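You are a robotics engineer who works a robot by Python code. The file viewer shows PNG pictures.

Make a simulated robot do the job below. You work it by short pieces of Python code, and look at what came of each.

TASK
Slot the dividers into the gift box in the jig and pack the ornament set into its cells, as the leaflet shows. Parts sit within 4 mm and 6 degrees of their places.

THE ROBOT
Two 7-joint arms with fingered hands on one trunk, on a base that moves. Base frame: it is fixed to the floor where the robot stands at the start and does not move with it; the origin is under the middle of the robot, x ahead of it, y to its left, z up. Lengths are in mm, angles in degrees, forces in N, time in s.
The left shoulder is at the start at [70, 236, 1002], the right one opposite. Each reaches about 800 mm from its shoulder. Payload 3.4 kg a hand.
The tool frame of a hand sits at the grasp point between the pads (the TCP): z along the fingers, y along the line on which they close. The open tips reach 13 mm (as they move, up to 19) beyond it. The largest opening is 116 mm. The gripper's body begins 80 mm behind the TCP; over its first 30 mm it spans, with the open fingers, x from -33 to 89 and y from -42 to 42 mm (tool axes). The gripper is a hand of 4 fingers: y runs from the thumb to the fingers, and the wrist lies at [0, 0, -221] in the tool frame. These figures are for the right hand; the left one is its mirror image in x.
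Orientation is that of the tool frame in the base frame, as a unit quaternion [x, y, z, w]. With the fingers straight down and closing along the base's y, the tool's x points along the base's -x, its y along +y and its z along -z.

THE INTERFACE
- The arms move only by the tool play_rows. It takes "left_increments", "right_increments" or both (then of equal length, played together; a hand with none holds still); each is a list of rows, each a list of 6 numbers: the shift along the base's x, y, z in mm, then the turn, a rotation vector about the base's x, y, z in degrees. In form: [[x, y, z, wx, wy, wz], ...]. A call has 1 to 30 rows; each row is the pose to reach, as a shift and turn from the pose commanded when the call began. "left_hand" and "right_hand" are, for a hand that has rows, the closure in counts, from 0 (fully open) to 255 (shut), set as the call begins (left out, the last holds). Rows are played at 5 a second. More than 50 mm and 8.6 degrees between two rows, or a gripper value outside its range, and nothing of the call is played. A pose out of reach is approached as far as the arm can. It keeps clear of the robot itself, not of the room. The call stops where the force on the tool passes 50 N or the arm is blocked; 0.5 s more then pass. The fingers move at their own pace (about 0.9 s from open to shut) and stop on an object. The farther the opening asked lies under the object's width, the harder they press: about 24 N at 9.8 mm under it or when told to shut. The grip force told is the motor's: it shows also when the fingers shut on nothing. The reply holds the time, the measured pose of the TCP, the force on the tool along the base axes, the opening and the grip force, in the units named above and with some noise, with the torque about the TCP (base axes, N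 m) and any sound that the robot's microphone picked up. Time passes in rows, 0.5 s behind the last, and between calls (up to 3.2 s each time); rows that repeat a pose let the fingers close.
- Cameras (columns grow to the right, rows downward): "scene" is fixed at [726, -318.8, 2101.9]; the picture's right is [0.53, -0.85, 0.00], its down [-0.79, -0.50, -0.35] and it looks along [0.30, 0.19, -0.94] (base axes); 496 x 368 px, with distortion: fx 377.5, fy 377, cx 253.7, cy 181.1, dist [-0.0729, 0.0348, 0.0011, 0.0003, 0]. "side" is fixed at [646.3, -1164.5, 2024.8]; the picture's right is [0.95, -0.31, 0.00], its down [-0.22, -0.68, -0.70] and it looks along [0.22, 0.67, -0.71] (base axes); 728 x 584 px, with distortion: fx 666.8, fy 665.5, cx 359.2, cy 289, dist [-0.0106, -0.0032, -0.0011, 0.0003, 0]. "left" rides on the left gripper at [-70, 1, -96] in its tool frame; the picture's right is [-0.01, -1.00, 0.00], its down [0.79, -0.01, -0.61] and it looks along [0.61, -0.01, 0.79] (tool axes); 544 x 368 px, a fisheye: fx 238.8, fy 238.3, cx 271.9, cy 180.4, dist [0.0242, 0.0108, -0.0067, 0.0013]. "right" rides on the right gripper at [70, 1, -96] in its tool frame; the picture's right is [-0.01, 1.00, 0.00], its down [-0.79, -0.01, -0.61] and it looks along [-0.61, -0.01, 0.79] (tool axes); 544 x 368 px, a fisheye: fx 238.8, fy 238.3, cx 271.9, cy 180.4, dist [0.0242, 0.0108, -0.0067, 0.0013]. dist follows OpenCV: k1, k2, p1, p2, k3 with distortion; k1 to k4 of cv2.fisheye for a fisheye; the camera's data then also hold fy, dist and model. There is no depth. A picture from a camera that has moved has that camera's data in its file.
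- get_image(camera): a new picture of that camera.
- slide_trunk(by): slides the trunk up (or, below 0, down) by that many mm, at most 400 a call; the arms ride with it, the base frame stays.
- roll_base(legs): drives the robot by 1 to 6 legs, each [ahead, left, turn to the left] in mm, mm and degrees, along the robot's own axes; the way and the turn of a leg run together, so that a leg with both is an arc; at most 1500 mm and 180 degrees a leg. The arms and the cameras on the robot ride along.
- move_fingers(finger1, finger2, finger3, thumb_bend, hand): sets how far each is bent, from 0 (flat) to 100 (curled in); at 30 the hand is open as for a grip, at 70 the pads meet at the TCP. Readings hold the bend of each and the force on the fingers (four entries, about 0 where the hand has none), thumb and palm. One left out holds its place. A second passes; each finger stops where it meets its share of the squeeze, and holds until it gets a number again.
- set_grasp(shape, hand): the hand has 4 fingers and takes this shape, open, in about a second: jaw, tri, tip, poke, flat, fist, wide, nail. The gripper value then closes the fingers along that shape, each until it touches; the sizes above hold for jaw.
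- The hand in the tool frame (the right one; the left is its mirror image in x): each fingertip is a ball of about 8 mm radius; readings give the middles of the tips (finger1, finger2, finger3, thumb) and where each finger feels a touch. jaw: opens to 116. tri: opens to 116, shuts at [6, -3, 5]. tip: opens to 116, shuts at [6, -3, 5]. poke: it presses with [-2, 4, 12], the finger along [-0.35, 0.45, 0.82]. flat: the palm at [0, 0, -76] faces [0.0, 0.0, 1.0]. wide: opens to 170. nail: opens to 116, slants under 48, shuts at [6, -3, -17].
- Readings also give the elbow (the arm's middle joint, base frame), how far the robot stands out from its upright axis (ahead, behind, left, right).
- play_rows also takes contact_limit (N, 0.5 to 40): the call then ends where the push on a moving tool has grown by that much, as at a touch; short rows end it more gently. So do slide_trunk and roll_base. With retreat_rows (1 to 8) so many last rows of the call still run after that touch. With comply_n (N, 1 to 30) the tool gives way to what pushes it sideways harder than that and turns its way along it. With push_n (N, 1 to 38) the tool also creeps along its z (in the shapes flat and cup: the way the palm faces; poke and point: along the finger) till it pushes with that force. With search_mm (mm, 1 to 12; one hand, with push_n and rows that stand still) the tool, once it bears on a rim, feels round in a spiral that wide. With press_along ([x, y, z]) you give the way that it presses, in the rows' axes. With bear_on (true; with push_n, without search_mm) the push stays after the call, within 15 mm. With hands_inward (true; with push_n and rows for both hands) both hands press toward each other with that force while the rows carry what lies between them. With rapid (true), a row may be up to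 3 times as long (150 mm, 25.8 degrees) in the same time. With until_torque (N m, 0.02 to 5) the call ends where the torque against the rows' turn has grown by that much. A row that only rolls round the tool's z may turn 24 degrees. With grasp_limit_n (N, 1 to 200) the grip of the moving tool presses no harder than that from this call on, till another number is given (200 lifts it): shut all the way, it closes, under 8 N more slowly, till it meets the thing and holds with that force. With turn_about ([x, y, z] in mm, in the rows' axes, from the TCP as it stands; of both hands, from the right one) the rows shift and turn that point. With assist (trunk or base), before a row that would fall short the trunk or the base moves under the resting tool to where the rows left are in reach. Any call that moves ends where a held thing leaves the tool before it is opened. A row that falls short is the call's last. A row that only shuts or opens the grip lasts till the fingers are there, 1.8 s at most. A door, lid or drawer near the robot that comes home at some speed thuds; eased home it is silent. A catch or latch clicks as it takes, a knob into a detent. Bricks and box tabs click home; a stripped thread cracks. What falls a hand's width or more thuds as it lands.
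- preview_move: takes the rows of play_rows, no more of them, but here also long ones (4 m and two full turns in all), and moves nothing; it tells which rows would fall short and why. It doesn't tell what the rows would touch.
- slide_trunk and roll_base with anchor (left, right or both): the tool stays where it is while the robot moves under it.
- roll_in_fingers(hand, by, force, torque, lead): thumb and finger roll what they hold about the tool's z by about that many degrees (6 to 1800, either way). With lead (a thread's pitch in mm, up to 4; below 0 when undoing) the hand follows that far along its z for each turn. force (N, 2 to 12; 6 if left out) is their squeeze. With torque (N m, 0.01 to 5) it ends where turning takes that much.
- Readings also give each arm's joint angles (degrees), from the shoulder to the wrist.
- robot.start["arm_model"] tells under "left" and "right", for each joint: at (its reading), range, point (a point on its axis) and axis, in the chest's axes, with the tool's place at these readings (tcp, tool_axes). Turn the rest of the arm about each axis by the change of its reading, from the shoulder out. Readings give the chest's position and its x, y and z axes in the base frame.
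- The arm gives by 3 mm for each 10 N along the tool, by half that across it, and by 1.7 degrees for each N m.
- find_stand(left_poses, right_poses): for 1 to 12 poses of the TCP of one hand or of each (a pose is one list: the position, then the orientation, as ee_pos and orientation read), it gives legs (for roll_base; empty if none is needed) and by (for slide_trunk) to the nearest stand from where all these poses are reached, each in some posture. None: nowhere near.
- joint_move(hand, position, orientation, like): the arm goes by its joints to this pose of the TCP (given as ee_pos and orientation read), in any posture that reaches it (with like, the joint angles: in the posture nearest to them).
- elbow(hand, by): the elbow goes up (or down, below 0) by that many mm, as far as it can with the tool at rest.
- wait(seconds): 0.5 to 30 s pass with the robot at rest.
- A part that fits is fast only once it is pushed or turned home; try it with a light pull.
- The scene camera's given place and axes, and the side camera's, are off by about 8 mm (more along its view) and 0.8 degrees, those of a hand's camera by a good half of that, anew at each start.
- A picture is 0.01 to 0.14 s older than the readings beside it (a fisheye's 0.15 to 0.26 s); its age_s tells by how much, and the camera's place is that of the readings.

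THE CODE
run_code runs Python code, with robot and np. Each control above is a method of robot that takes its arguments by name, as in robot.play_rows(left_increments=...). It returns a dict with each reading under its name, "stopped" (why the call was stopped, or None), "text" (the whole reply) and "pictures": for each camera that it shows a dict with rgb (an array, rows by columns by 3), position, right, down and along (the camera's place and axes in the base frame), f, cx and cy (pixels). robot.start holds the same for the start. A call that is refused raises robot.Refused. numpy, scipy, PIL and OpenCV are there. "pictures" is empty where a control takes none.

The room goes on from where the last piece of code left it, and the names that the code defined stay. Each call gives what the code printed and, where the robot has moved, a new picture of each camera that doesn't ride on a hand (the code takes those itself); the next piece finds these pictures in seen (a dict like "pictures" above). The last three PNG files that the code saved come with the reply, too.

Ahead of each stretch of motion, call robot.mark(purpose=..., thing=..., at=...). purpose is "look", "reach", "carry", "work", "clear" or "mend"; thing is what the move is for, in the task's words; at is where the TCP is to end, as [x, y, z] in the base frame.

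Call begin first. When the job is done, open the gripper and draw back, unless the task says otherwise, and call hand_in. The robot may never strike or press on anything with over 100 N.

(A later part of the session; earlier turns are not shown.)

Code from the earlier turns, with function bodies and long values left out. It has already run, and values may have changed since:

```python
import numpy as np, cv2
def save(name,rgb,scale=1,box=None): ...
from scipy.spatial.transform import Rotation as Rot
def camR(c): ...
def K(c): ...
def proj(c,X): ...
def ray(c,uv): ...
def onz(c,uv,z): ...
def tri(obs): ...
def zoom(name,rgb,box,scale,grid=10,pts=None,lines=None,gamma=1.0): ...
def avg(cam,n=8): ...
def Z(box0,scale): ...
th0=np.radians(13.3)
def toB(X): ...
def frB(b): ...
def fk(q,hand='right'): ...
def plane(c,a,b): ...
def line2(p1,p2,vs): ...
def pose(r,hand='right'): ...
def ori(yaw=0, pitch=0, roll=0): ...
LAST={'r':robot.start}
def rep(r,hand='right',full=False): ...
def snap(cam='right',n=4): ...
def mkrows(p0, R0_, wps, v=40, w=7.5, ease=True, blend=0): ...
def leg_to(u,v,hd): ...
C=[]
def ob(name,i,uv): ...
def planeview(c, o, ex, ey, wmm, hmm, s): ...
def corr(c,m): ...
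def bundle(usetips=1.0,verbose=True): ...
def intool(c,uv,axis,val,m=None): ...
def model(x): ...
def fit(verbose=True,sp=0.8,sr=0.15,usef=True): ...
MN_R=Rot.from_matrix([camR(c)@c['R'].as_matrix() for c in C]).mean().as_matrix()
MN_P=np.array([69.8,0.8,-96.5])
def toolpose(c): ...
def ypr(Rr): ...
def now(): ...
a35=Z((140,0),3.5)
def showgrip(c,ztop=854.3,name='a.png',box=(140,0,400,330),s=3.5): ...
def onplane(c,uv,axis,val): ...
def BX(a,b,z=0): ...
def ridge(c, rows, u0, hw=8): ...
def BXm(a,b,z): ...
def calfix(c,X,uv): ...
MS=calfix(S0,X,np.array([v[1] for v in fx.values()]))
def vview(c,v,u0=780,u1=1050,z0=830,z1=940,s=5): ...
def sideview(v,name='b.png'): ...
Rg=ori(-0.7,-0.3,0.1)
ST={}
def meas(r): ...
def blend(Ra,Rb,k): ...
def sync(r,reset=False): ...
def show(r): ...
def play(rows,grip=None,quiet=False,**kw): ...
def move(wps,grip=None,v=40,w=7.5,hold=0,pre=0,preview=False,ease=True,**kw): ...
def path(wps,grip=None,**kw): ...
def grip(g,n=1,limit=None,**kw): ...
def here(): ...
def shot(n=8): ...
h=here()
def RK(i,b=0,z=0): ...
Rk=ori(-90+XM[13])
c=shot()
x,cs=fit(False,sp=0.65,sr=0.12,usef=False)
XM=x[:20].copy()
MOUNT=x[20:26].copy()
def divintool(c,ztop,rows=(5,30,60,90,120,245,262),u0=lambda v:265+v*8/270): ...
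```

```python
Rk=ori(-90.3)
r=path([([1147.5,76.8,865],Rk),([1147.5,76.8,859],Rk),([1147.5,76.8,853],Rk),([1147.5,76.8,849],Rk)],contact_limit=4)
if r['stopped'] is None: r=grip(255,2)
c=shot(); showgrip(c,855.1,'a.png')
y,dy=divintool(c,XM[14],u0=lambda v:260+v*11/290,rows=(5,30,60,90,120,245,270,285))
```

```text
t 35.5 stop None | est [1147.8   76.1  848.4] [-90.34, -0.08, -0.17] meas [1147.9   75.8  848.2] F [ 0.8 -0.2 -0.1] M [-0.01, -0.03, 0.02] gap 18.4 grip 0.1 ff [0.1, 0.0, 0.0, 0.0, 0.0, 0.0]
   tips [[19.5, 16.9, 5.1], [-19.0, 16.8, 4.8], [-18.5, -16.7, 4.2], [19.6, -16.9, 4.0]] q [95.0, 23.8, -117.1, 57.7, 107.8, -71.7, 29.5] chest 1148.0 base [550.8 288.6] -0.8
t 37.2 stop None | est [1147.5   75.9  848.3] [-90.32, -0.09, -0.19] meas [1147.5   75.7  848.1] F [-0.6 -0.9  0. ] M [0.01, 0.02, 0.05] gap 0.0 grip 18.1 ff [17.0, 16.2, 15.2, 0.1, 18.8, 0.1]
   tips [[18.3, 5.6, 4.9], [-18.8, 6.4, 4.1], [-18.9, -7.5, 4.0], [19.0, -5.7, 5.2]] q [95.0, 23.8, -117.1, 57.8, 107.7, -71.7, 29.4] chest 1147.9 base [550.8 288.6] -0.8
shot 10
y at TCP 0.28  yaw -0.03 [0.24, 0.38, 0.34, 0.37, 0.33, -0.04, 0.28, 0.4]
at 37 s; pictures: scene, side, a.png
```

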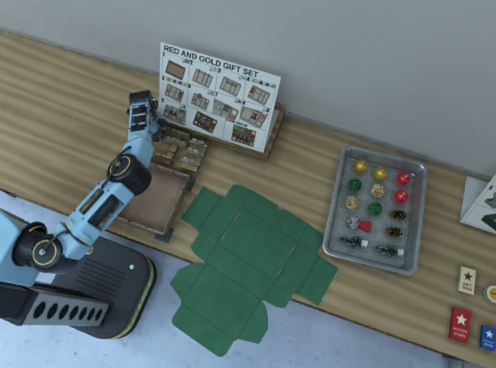

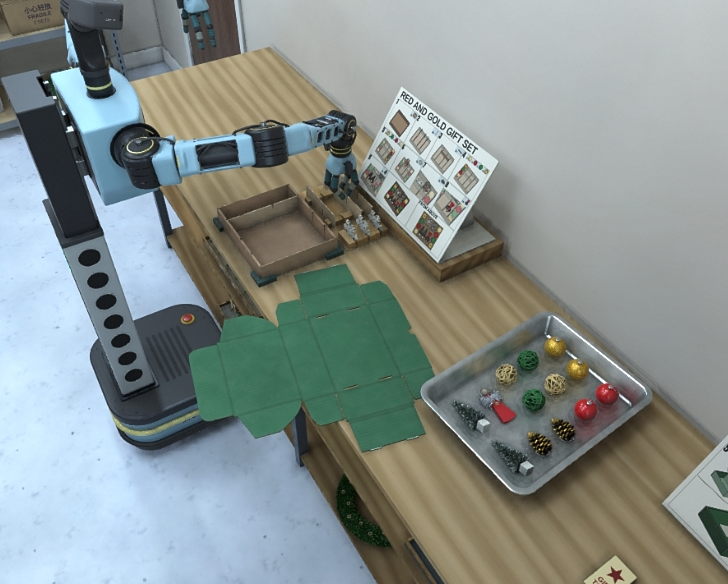

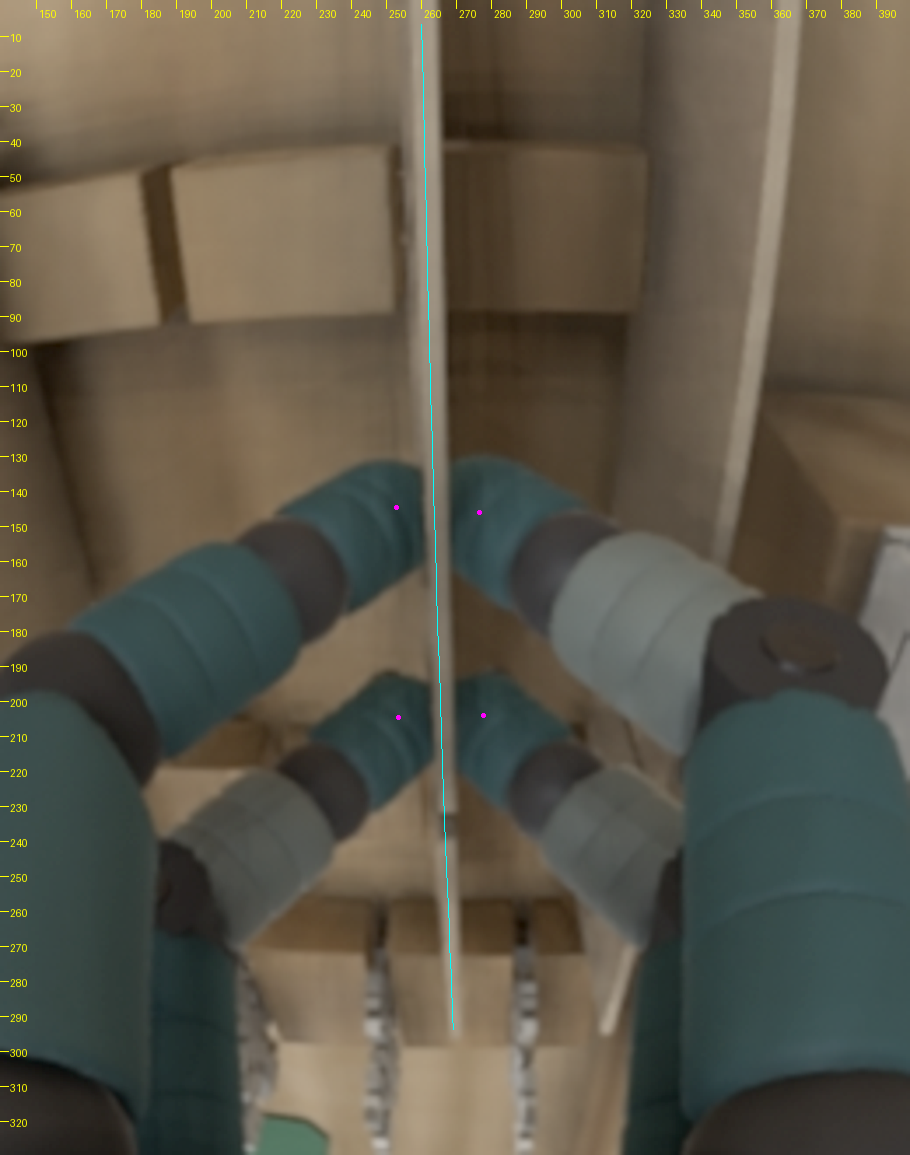

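```python
robot.mark(purpose='carry',thing='second long divider',at=frB(BX(0,XM[7],846)).tolist())
h=here()
r=move([(h+[0,0,25],None),([h[0]-2,h[1],925],None),(BX(-1,XM[7]-0.2,908),ori(-0.4,0,0))],v=32,w=8)
```

```text
t 41.0 stop None | est [915.2  26.7 908.7] [-0.42, -0.31, 0.09] meas [915.3  26.8 909. ] F [-0.4  0.9 -0.7] M [0.0, 0.02, -0.03] gap 0.0 grip 18.3 ff [18.3, 16.4, 16.1, 0.0, 18.3, 0.0]
   tips [[18.3, 5.6, 4.9], [-18.8, 6.4, 4.1], [-18.9, -7.5, 4.0], [19.8, -5.6, 4.4]] q [116.8, 71.4, -122.1, 130.0, 92.5, -79.8, -34.5] chest 1147.8 base [550.8 288.6] -0.8
at 41 s; pictures: scene, side
```

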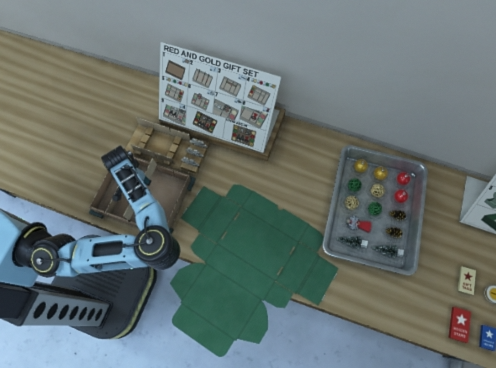

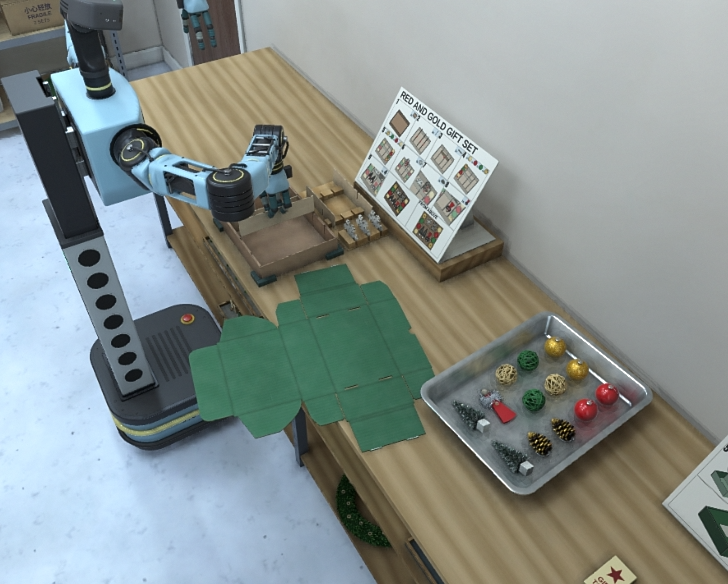

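```python
c=shot(); sideview(26.5)
y,dy=divintool(c,c['p'][2]+6,u0=lambda v:260+v*11/290,rows=(5,30,60,90,120,270,285))
cc=corr(c,MOUNT); M=model(XM)
zoom('a.png',c['rgb'],(225,190,345,310),8,gamma=0.7,pts=proj(cc,frB([M[k] for k in ('F2b','F2i','F2f','F1b','d1R','d4S')])))
```

```text
shot 11
y at TCP 0.32  yaw -0.18 [0.52, 0.55, 0.5, 0.53, 0.45, 0.21, -0.11]
at 41 s; pictures: b.png, a.png
```

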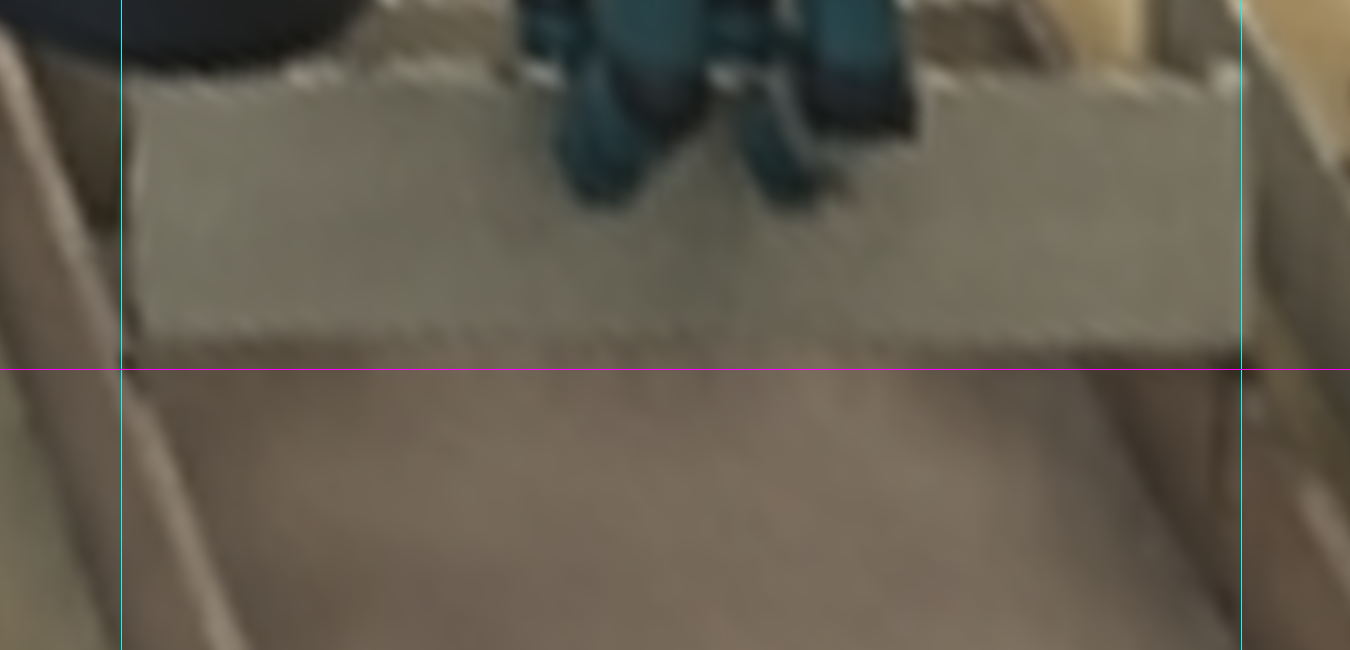

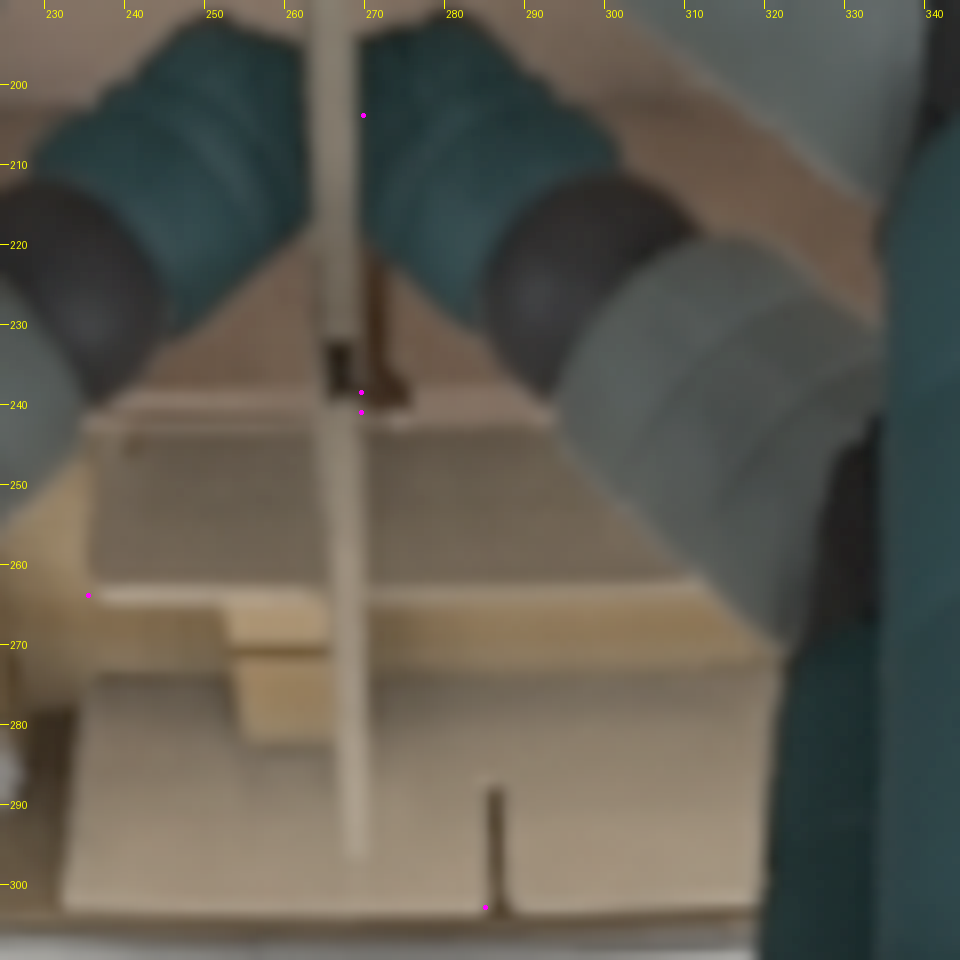

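```python
Rg=ori(-0.1,0.25,0); h=here()+[-1.5,0.7,0]
r=path([([h[0],h[1],z],Rg) for z in (906,904,902.8,901.6,900.4,899.2,898,896.5,895,893)],contact_limit=2.5)
if r['stopped'] is None and np.linalg.norm(r['right_force'])<2.5:
    h=here()
    r=path([([h[0],h[1],z],Rg) for z in (888,883,878,873,868,863,858,854,851,849,847.5,846,844.5,843,843)],contact_limit=6)
sideview(26.5)
```

```text
t 43.5 stop stopped in row 10 (right hand): the force on the tool changed by as much as was asked; the commanded pose now lies on the row's line, as far along as the tool got | est [913.8  27.6 897. ] [-0.52, 0.1, 0.21] meas [913.8  27.6 897. ] F [-0.9  0.1  1.5] M [-0.01, 0.0, -0.04] gap 0.0 grip 18.0 ff [18.3, 17.0, 17.4, 0.0, 18.0, 0.0]
   tips [[18.3, 5.6, 4.9], [-18.8, 6.4, 4.1], [-18.9, -7.5, 4.0], [19.8, -5.6, 4.4]] q [115.0, 71.4, -122.7, 130.2, 90.2, -78.0, -33.8] chest 1147.7 base [550.8 288.6] -0.8
   >> stopped in row 10 (right hand): the force on the tool changed by as much as was asked; the commanded pose now lies on the row's line, as far along as the tool got
at 43 s; pictures: scene, side, b.png
```

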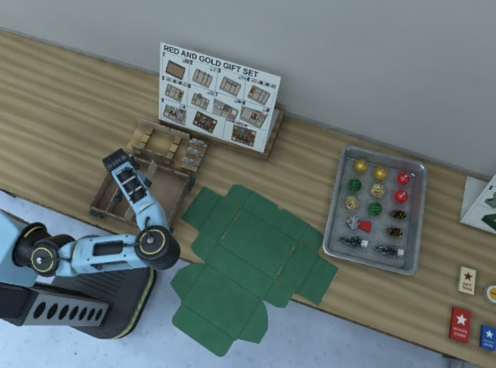

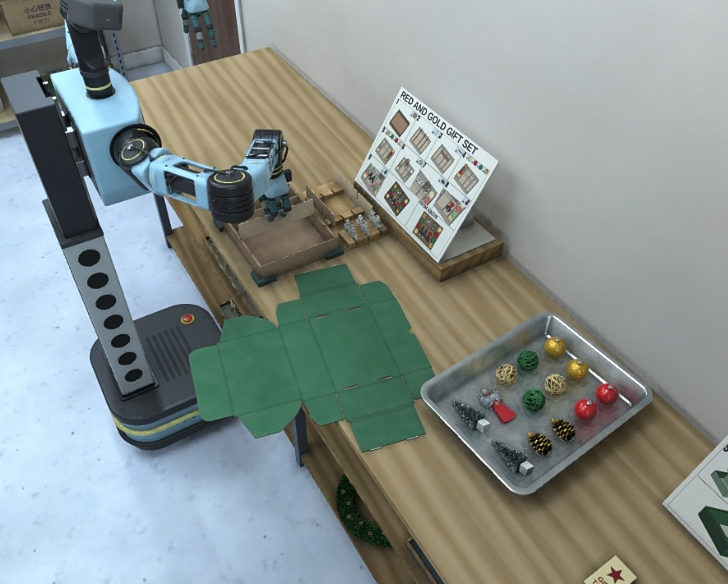

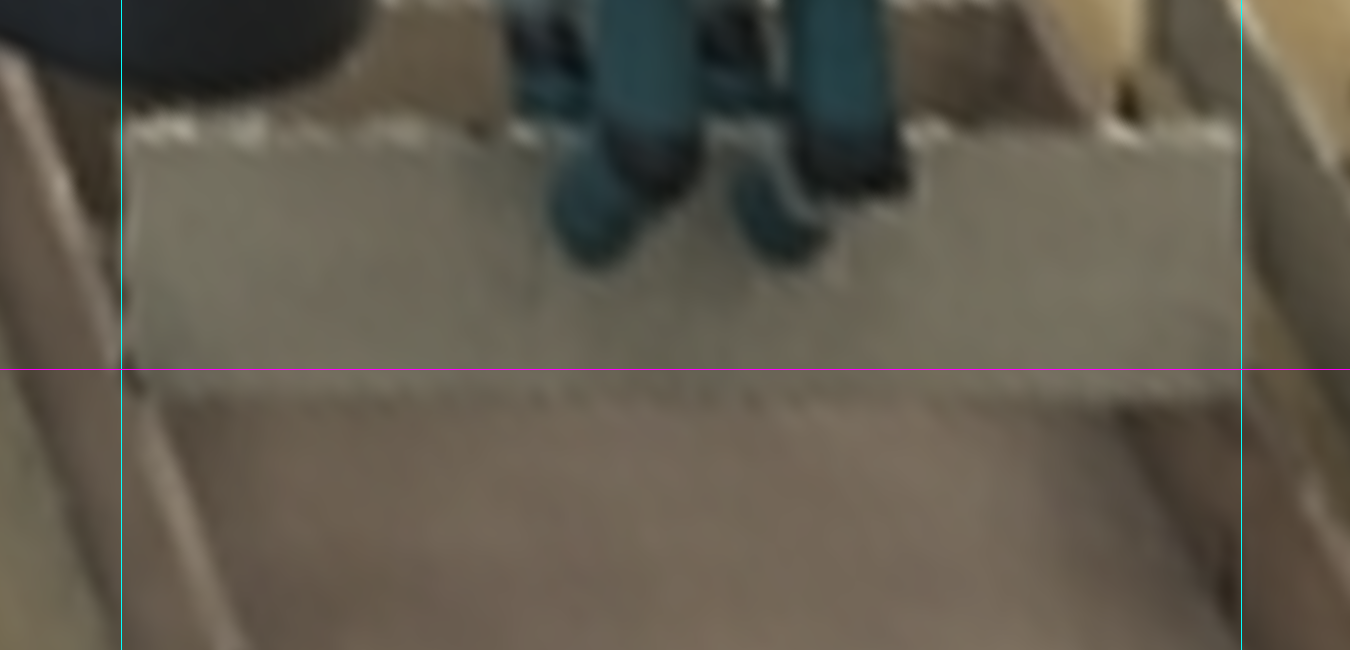

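```python
c=shot(); cc=corr(c,MOUNT)
y,dy=divintool(c,c['p'][2]+6,u0=lambda v:260+v*11/290,rows=(5,30,60,90,120,275,285))
Xl=intool(c,[[268.7,296.5]],2,-6); 
bl=proj(cc,c['p']+c['R'].apply([[-112,y-112*np.radians(-dy)*-1*-1*-1,zz] for zz in (-6,20,44)]))
zoom('a.png',c['rgb'],(240,215,300,305),12,gamma=0.7,pts=list(proj(cc,frB([M[k] for k in ('F2b','F2i')])))+list(bl))
```

```text
shot 12
y at TCP 0.35  yaw -0.32 [0.83, 0.77, 0.62, 0.56, 0.59, 0.04, -0.31]
at 43 s; pictures: a.png
```

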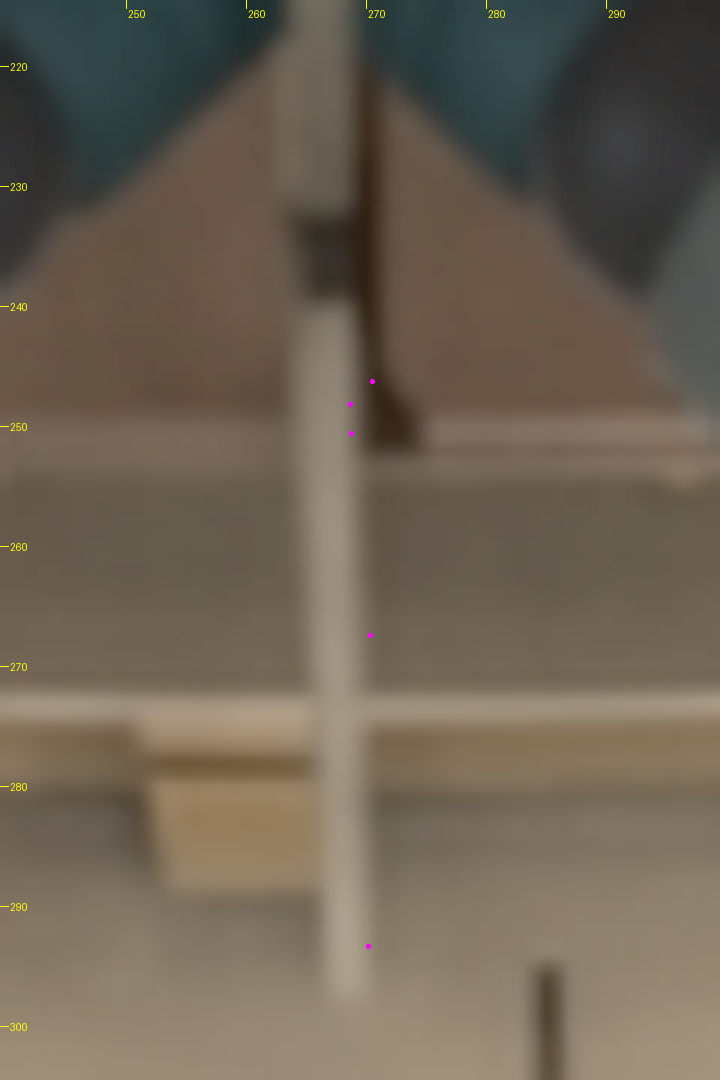

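```python
Rg=ori(-0.55,0.1,0.3); h=here()+[0.2,0.7,0]
r=path([([h[0],h[1],z],Rg) for z in (896,894.5,893,891,888,884,879,874,869,864,859,855,852,850,848.5,847,845.5,844,842.5,842.5)],contact_limit=6)
sideview(26.5)
```

```text
t 45.3 stop stopped in row 7 (right hand): the force on the tool changed by as much as was asked; the commanded pose now lies on the row's line, as far along as the tool got | est [913.   28.8 890.8] [-0.48, 0.38, 0.29] meas [913.   28.8 890.8] F [-1.1 -0.4  2.2] M [-0.01, -0.21, -0.05] gap 0.0 grip 18.6 ff [18.1, 19.0, 20.3, 0.0, 17.3, 0.0]
   tips [[18.3, 5.6, 4.9], [-18.6, 5.1, 3.6], [-19.5, -6.1, 2.7], [18.8, -6.0, 5.3]] q [114.0, 71.4, -122.8, 130.6, 89.0, -77.2, -33.3] chest 1147.8 base [550.8 288.6] -0.8
   >> stopped in row 7 (right hand): the force on the tool changed by as much as was asked; the commanded pose now lies on the row's line, as far along as the tool got
at 45 s; pictures: scene, side, b.png
```

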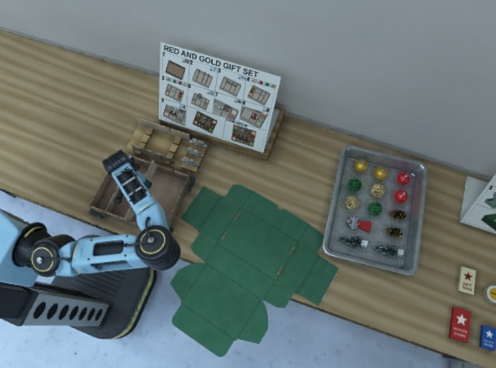

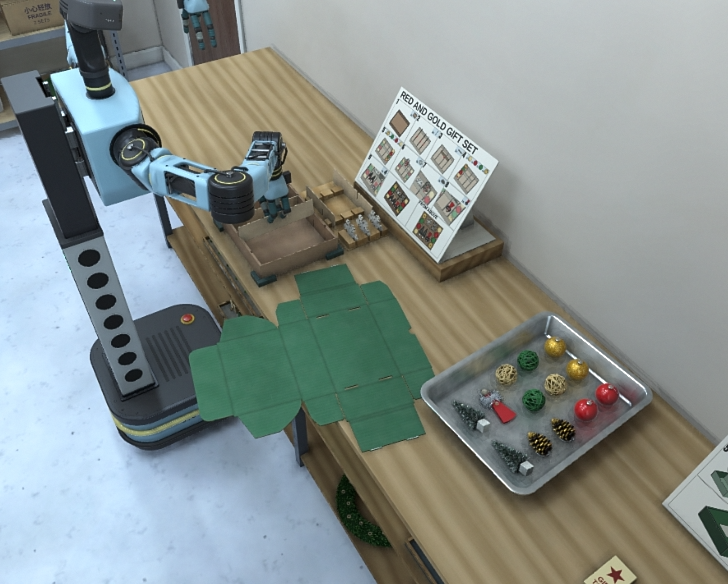

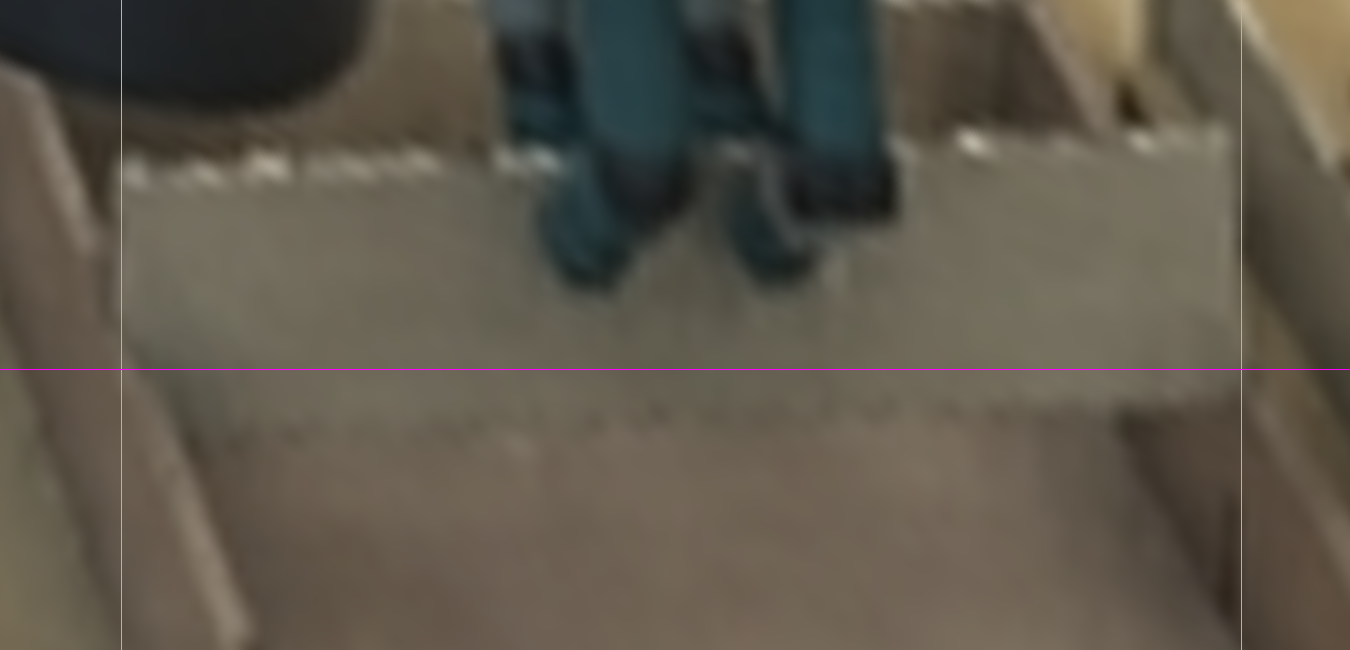

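```python
c=shot(); cc=corr(c,MOUNT)
y,dy=divintool(c,c['p'][2]+6,u0=lambda v:260+v*11/290,rows=(5,30,60,90,120,285,290))
zoom('a.png',c['rgb'],(240,215,300,310),11,gamma=0.7,pts=list(proj(cc,frB([M[k] for k in ('F2b','F2i')]))))
zoom('b.png',c['rgb'],(220,0,320,230),5,gamma=0.7)
zoom('c.png',C[0]['rgb'],(240,45,275,70),30,gamma=0.7)
print(LAST['r']['text'])
```

```text
shot 13
y at TCP 0.28  yaw -0.55 [1.08, 1.02, 0.82, 0.71, 0.65, -0.61, -0.77]
clock: 45.3
left_ee_pos: [808.8, 827.8, 1143.1]
left_orientation: [-0.109, 0.994, 0.0, -0.001]
left_force: [0.3, -0.2, 0.5]
left_moment: [-0.01, -0.03, -0.01]
left_finger_gap: 115.8
left_gripper_force: 0.1
left_shape: jaw
left_bend: [30.0, 30.0, 30.0, 30.0]
left_finger forces: [0.0, 0.1, 0.0, 0.1, 0.0, 0.1]
left_fingertips: [[-19.2, 65.9, 5.2], [18.5, 65.7, 5.0], [18.7, -67.0, 5.2], [-19.0, -66.0, 5.7]]
left_joint angles: [-11.3, 131.4, 25.5, 97.2, -48.5, 93.3, -67.8]
left_elbow: [508.6, 859.3, 1328.9]
right_ee_pos: [880.6, 238.3, 890.9]
right_orientation: [-0.112, 0.994, 0.003, 0.003]
right_force: [-1.0, -0.6, 2.2]
right_moment: [0.04, -0.21, -0.05]
right_finger_gap: 0.0
right_gripper_force: 18.6
right_shape: jaw
right_bend: [71.0, 71.0, 71.0, 70.0]
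right_finger forces: [18.1, 19.0, 20.3, 0.0, 17.3, 0.0]
right_fingertips: [[18.3, 5.6, 4.9], [-18.6, 5.1, 3.6], [-19.5, -6.1, 2.7], [18.8, -6.0, 5.3]]
right_touch: [[18.4, 1.4, 4.7], [-18.6, 0.9, 2.9], [-19.1, -1.7, 4.3], [19.7, -0.5, 5.4]]
right_joint angles: [114.0, 71.4, -122.8, 130.6, 89.0, -77.2, -33.3]
right_elbow: [745.5, -30.1, 1178.1]
right joints allow a turn about the tool's z of: [200.0, -130.0]
trunk travel left (down, up): [-655.0, 285.0]
robot x, y, heading: [469.6, 407.6, 12.5]
stands out: [518.0, 263.0, 509.0, 558.0]
chest position: [472.2, 406.6, 1147.8]
chest axes: [[0.9765, 0.2154, -0.0015], [-0.2154, 0.9765, 0.0], [0.0014, 0.0004, 1.0]]
stopped in row 7 (right hand): the force on the tool changed by as much as was asked; the commanded pose now lies on the row's line, as far along as the tool got
at 45 s; pictures: a.png, b.png, c.png
```

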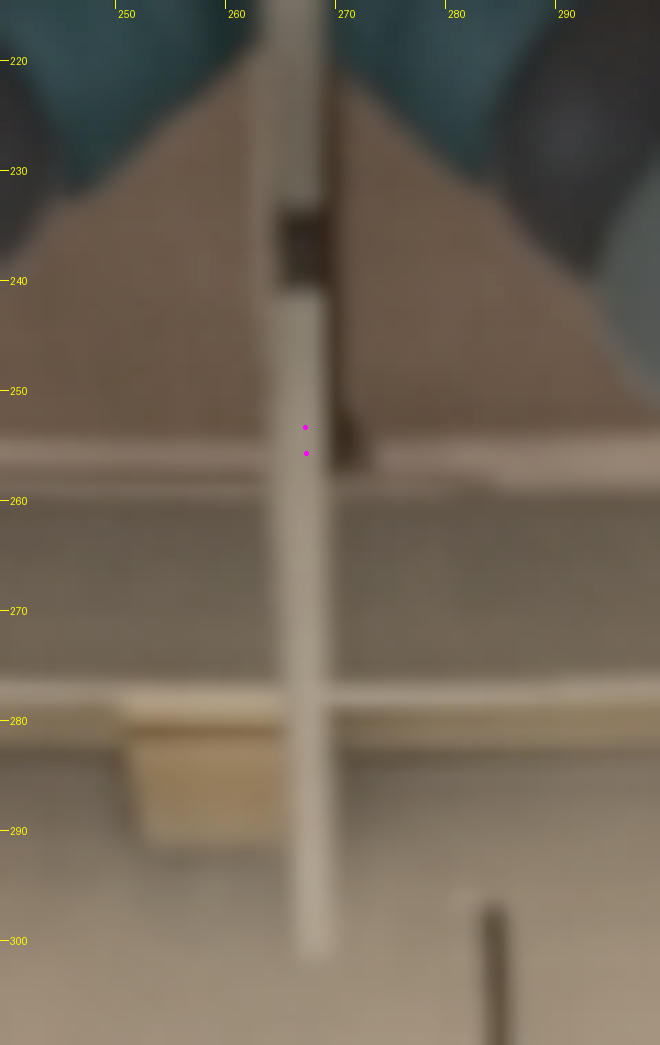

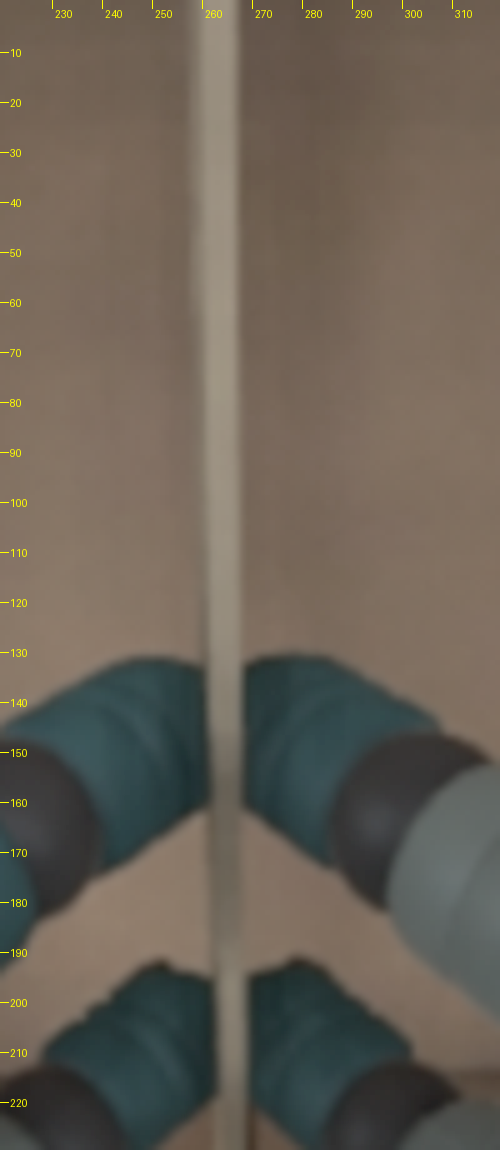

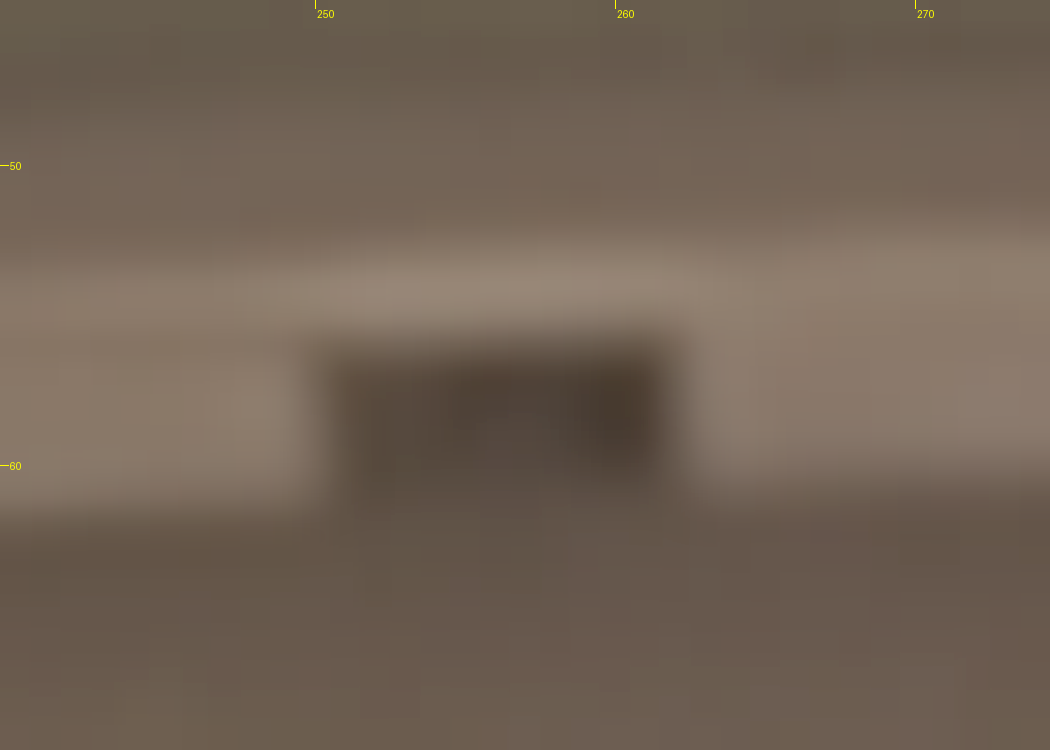

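```python
g=c['rgb'].astype(float)
for v in (10,40,80,120,175,228,236,243,247,250,253):
    print(v,np.round(g[v-1:v+2,254:278].mean((0,2))).astype(int).tolist())
print(intool(c,[[257.6,30]],2,47),intool(c,[[262.6,228]],2,42),intool(c,[[263.2,245]],2,40))
print('groove',intool(c,[[268.7,255]],2,c['p'][2]-856.3), 'cam',c['R'].inv().apply(cc['position']-c['p']))
zoom('a.png',c['rgb'],(250,215,285,265),22,gamma=0.7)
zoom('b.png',C[7]['rgb'],(250,215,285,265),22,gamma=0.7)
Sc=corr(avg('scene',8),MS); zoom('c.png',Sc['rgb'],(110,150,190,230),12,gamma=0.7)
```

```text
10 [65, 65, 65, 70, 78, 85, 99, 108, 110, 110, 111, 111, 103, 83, 63, 56, 56, 56, 56, 56, 56, 56, 56, 55]
40 [67, 68, 67, 70, 77, 86, 97, 109, 112, 112, 113, 113, 107, 84, 64, 61, 62, 62, 62, 62, 60, 59, 59, 59]
80 [75, 75, 75, 75, 77, 79, 86, 104, 114, 115, 114, 114, 111, 95, 78, 72, 71, 71, 71, 72, 72, 71, 70, 69]
120 [83, 82, 83, 83, 82, 79, 76, 84, 101, 107, 107, 107, 106, 100, 84, 76, 75, 75, 75, 76, 77, 76, 76, 75]
175 [90, 90, 89, 89, 89, 89, 85, 76, 67, 65, 65, 66, 66, 68, 74, 80, 83, 82, 81, 82, 82, 81, 80, 80]
228 [54, 58, 58, 57, 57, 56, 55, 55, 60, 69, 69, 64, 63, 62, 55, 37, 30, 41, 49, 52, 52, 52, 50, 47]
236 [58, 59, 59, 59, 59, 58, 58, 58, 62, 67, 55, 35, 22, 19, 18, 18, 29, 43, 52, 53, 54, 54, 55, 55]
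243 [55, 56, 56, 56, 57, 57, 57, 58, 61, 69, 76, 81, 87, 89, 83, 53, 32, 43, 53, 56, 56, 56, 56, 57]
247 [55, 56, 56, 55, 56, 56, 56, 56, 57, 63, 73, 85, 92, 95, 88, 56, 33, 43, 53, 55, 55, 55, 56, 57]
250 [54, 55, 56, 55, 55, 54, 55, 55, 55, 59, 70, 86, 97, 101, 93, 60, 33, 41, 50, 51, 51, 51, 51, 52]
253 [55, 56, 57, 57, 56, 55, 55, 55, 55, 61, 75, 91, 102, 106, 99, 65, 29, 26, 37, 46, 51, 52, 52, 52]
[70.1 -4.1 47. ] [-82.7  -5.5  42. ] [-104.6   -5.7   40. ]
groove [-113.1   -0.7   34.5] cam [ 74.    4.1 -95.1]
at 45 s; pictures: a.png, b.png, c.png
```

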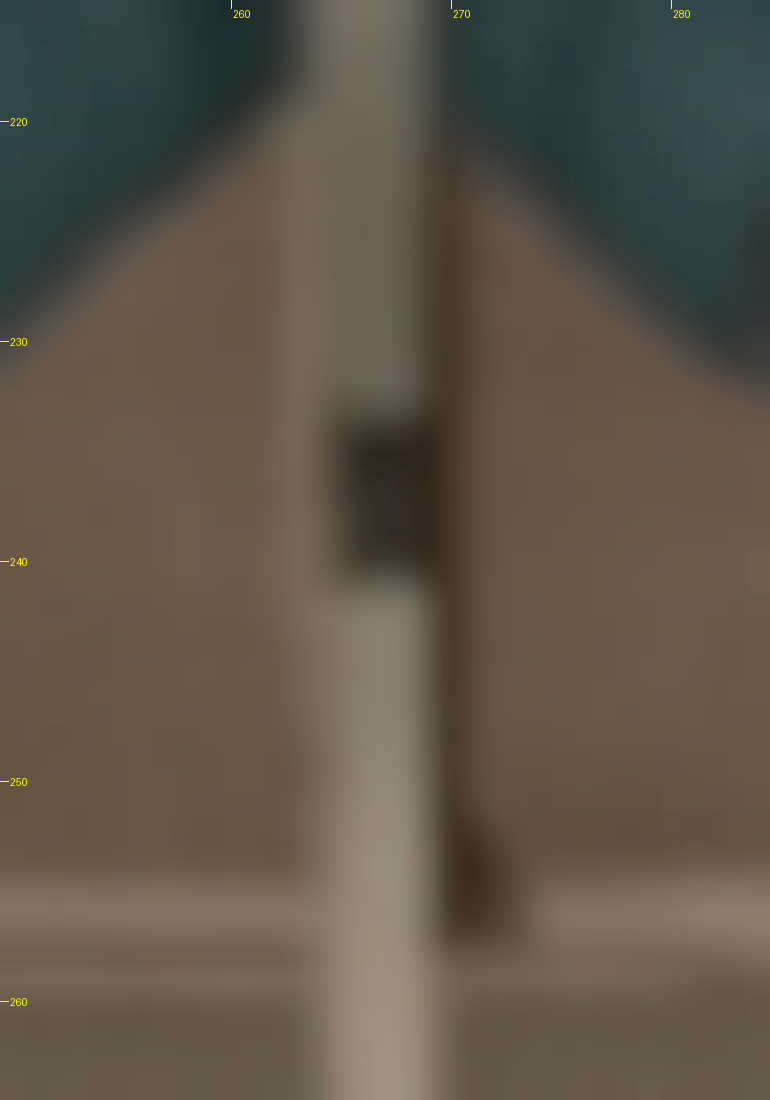

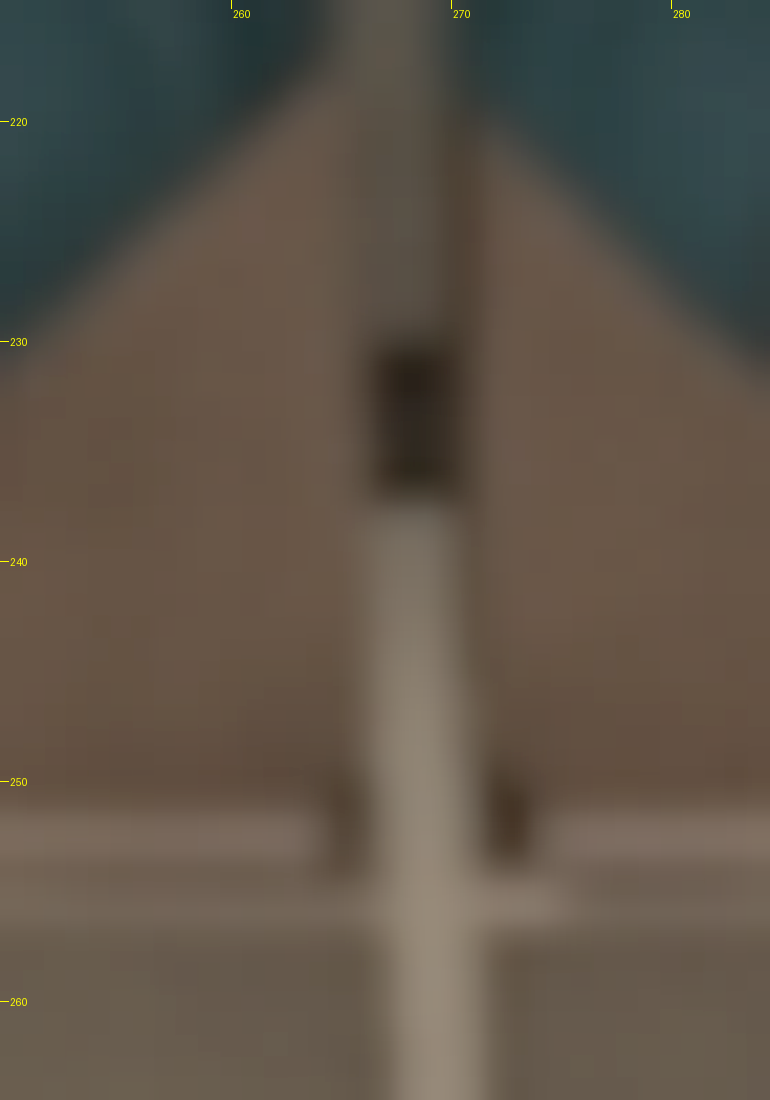

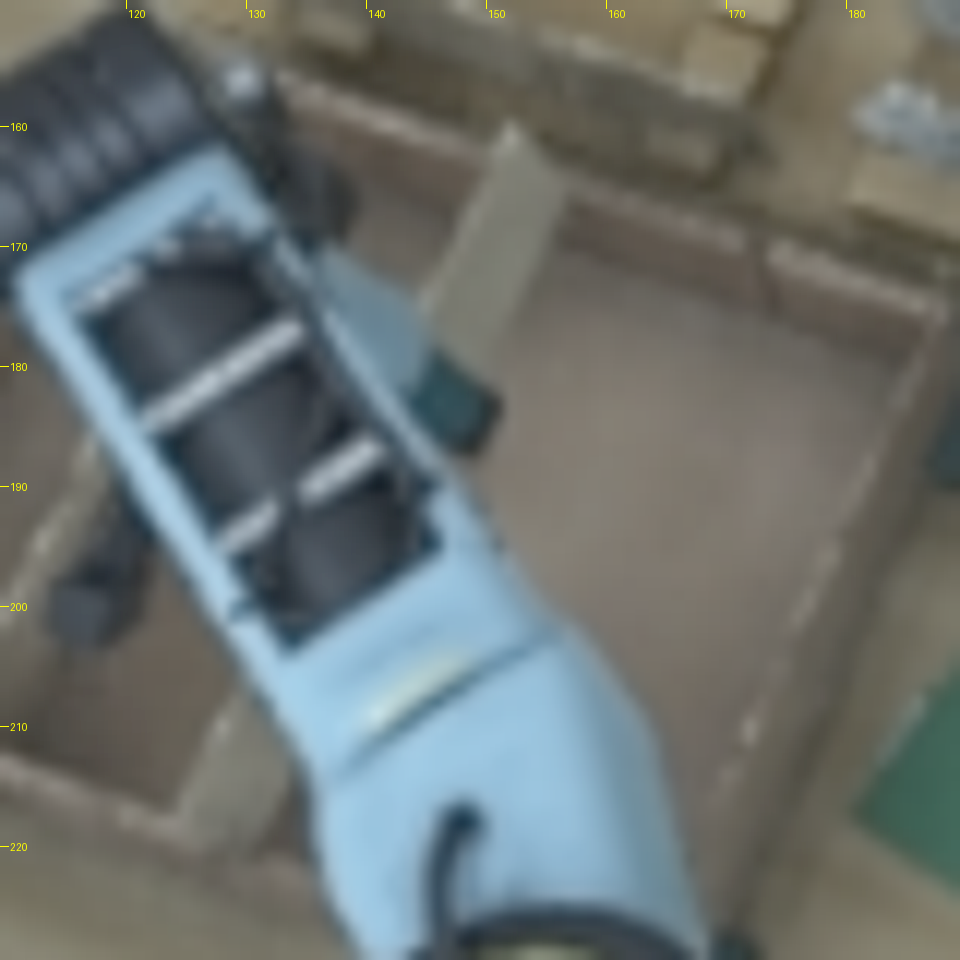

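```python
robot.mark(purpose='mend',thing='second long divider',at=frB(BX(-2,XM[7],846)).tolist())
h=here(); print(h,ypr(ST['cR'])); y0,p0_,r0_=ypr(ST['cR'])
h2=h+[0.8,-0.6,0]
wp=[(h+[0,-0.3,2],ori(y0+0.3,p0_,r0_+1.8)),(h2+[0,0,2],ori(y0+0.65,p0_,r0_+3.6)),(h2+[0,0,2],ori(y0+0.65,p0_-0.5,r0_+3.6))]
r=path(wp)
Rg=ori(y0+0.65,p0_-1.7,r0_+3.6)
r=path([(h2+[0.2,0,1.5],ori(y0+0.65,p0_-1.0,r0_+3.6)),(h2+[0.5,0,0.8],ori(y0+0.65,p0_-1.4,r0_+3.6))]+[(h2+[0.7,0,dz],Rg) for dz in (0,-1.5,-3,-5,-7,-9)],contact_limit=3.5)
sideview(26.5)
```

```text
[913.   28.8 890.8] [-0.48, 0.38, 0.29]
t 46.3 stop None | est [912.8  27.5 893. ] [0.17, -0.0, 3.64] meas [912.7  27.3 892.9] F [-2.5 -0.3  1.7] M [-0.02, -0.16, -0.12] gap 0.0 grip 18.1 ff [19.5, 17.2, 20.5, 0.0, 16.9, 0.0]
   tips [[18.3, 5.6, 4.9], [-18.6, 5.1, 3.6], [-19.5, -6.1, 2.7], [18.8, -6.0, 5.3]] q [113.7, 74.1, -122.2, 129.7, 91.1, -75.9, -37.7] chest 1147.9 base [550.8 288.6] -0.8
t 48.4 stop None | est [915.3  28.1 881.7] [0.28, -1.41, 3.89] meas [915.7  28.  881.7] F [-0.6  0.1 -0.1] M [-0.01, 0.02, 0.01] gap 0.0 grip 17.9 ff [19.0, 15.8, 15.6, 0.0, 19.2, 0.0]
   tips [[18.3, 5.6, 4.9], [-19.0, 6.0, 4.1], [-19.1, -7.4, 4.4], [18.8, -6.0, 5.3]] q [111.8, 72.5, -122.6, 127.7, 91.6, -74.6, -38.5] chest 1147.4 base [550.8 288.6] -0.8
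at 48 s; pictures: scene, side, b.png
```

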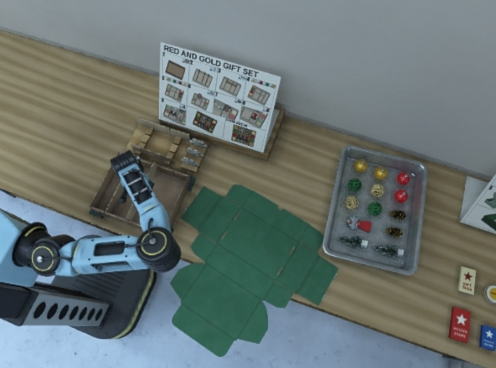

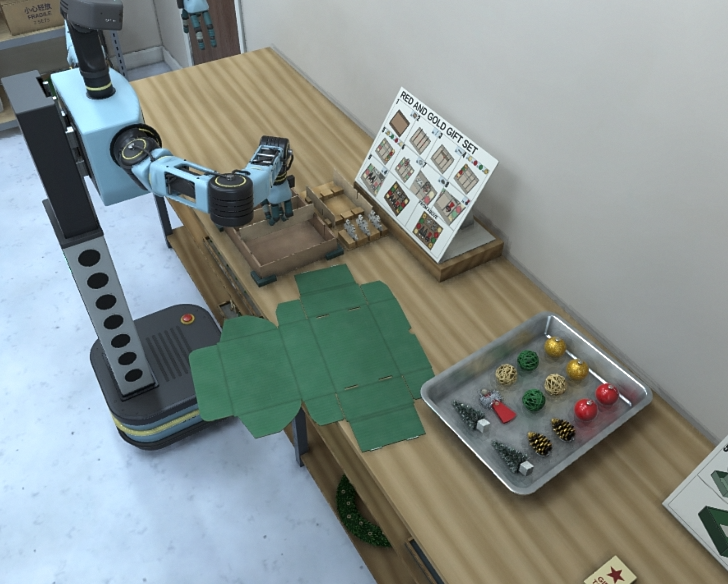

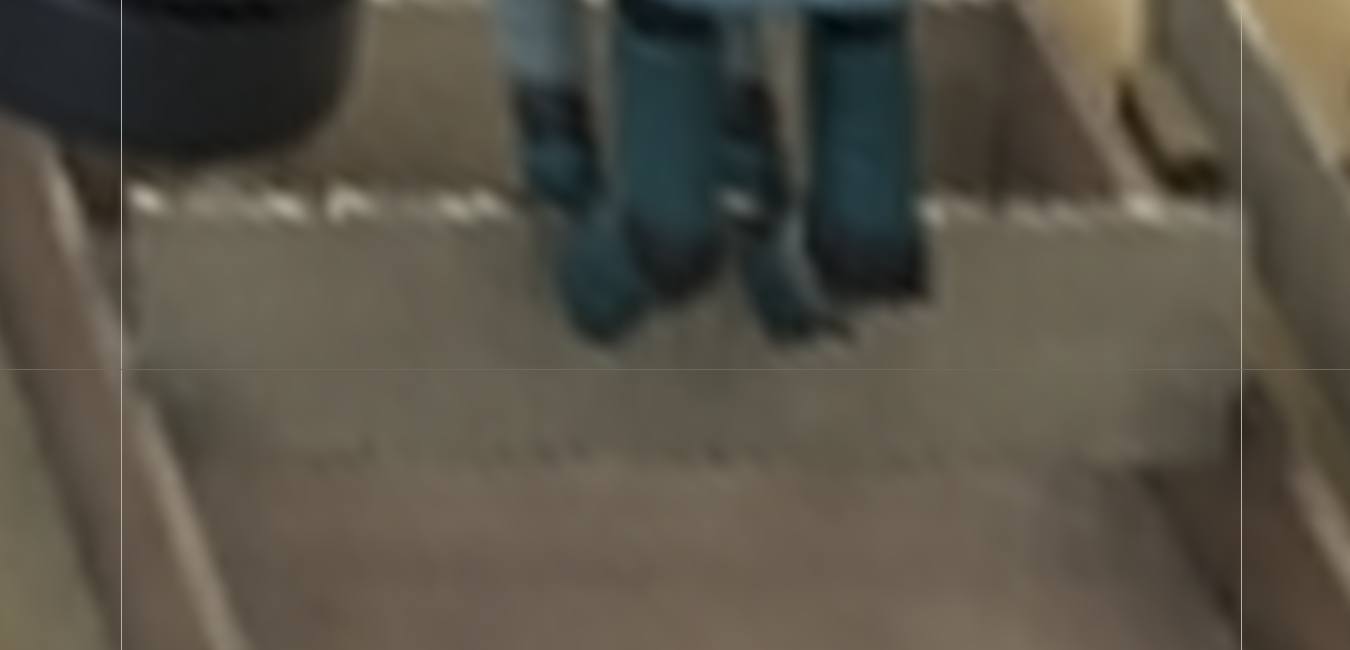

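```python
robot.mark(purpose='carry',thing='second long divider',at=frB(BX(-1,XM[7],846)).tolist())
h=here(); Rg=ori(0.2,-1.1,3.8)
r=path([([h[0]-0.3,h[1],z],Rg) for z in (877,872,867,862,857,853,850,848,846.5,845,843.5,842,842)],contact_limit=6)
sideview(26.5)
```

```text
t 51.3 stop stopped in row 12 (right hand): the force on the tool changed by as much as was asked; the commanded pose now lies on the row's line, as far along as the tool got | est [914.7  27.  847.2] [0.23, -1.3, 3.94] meas [914.7  27.  847.2] F [ 0.9 -2.   2.2] M [0.01, -0.09, 0.01] gap 0.0 grip 18.6 ff [19.4, 15.9, 16.7, 0.1, 19.6, 0.1]
   tips [[18.3, 5.6, 4.9], [-19.0, 6.0, 4.1], [-18.5, -7.6, 2.5], [18.8, -6.0, 5.3]] q [105.9, 71.8, -122.7, 126.7, 86.8, -70.7, -37.8] chest 1144.6 base [550.8 288.6] -0.8
   >> stopped in row 12 (right hand): the force on the tool changed by as much as was asked; the commanded pose now lies on the row's line, as far along as the tool got
at 51 s; pictures: scene, side, b.png
```

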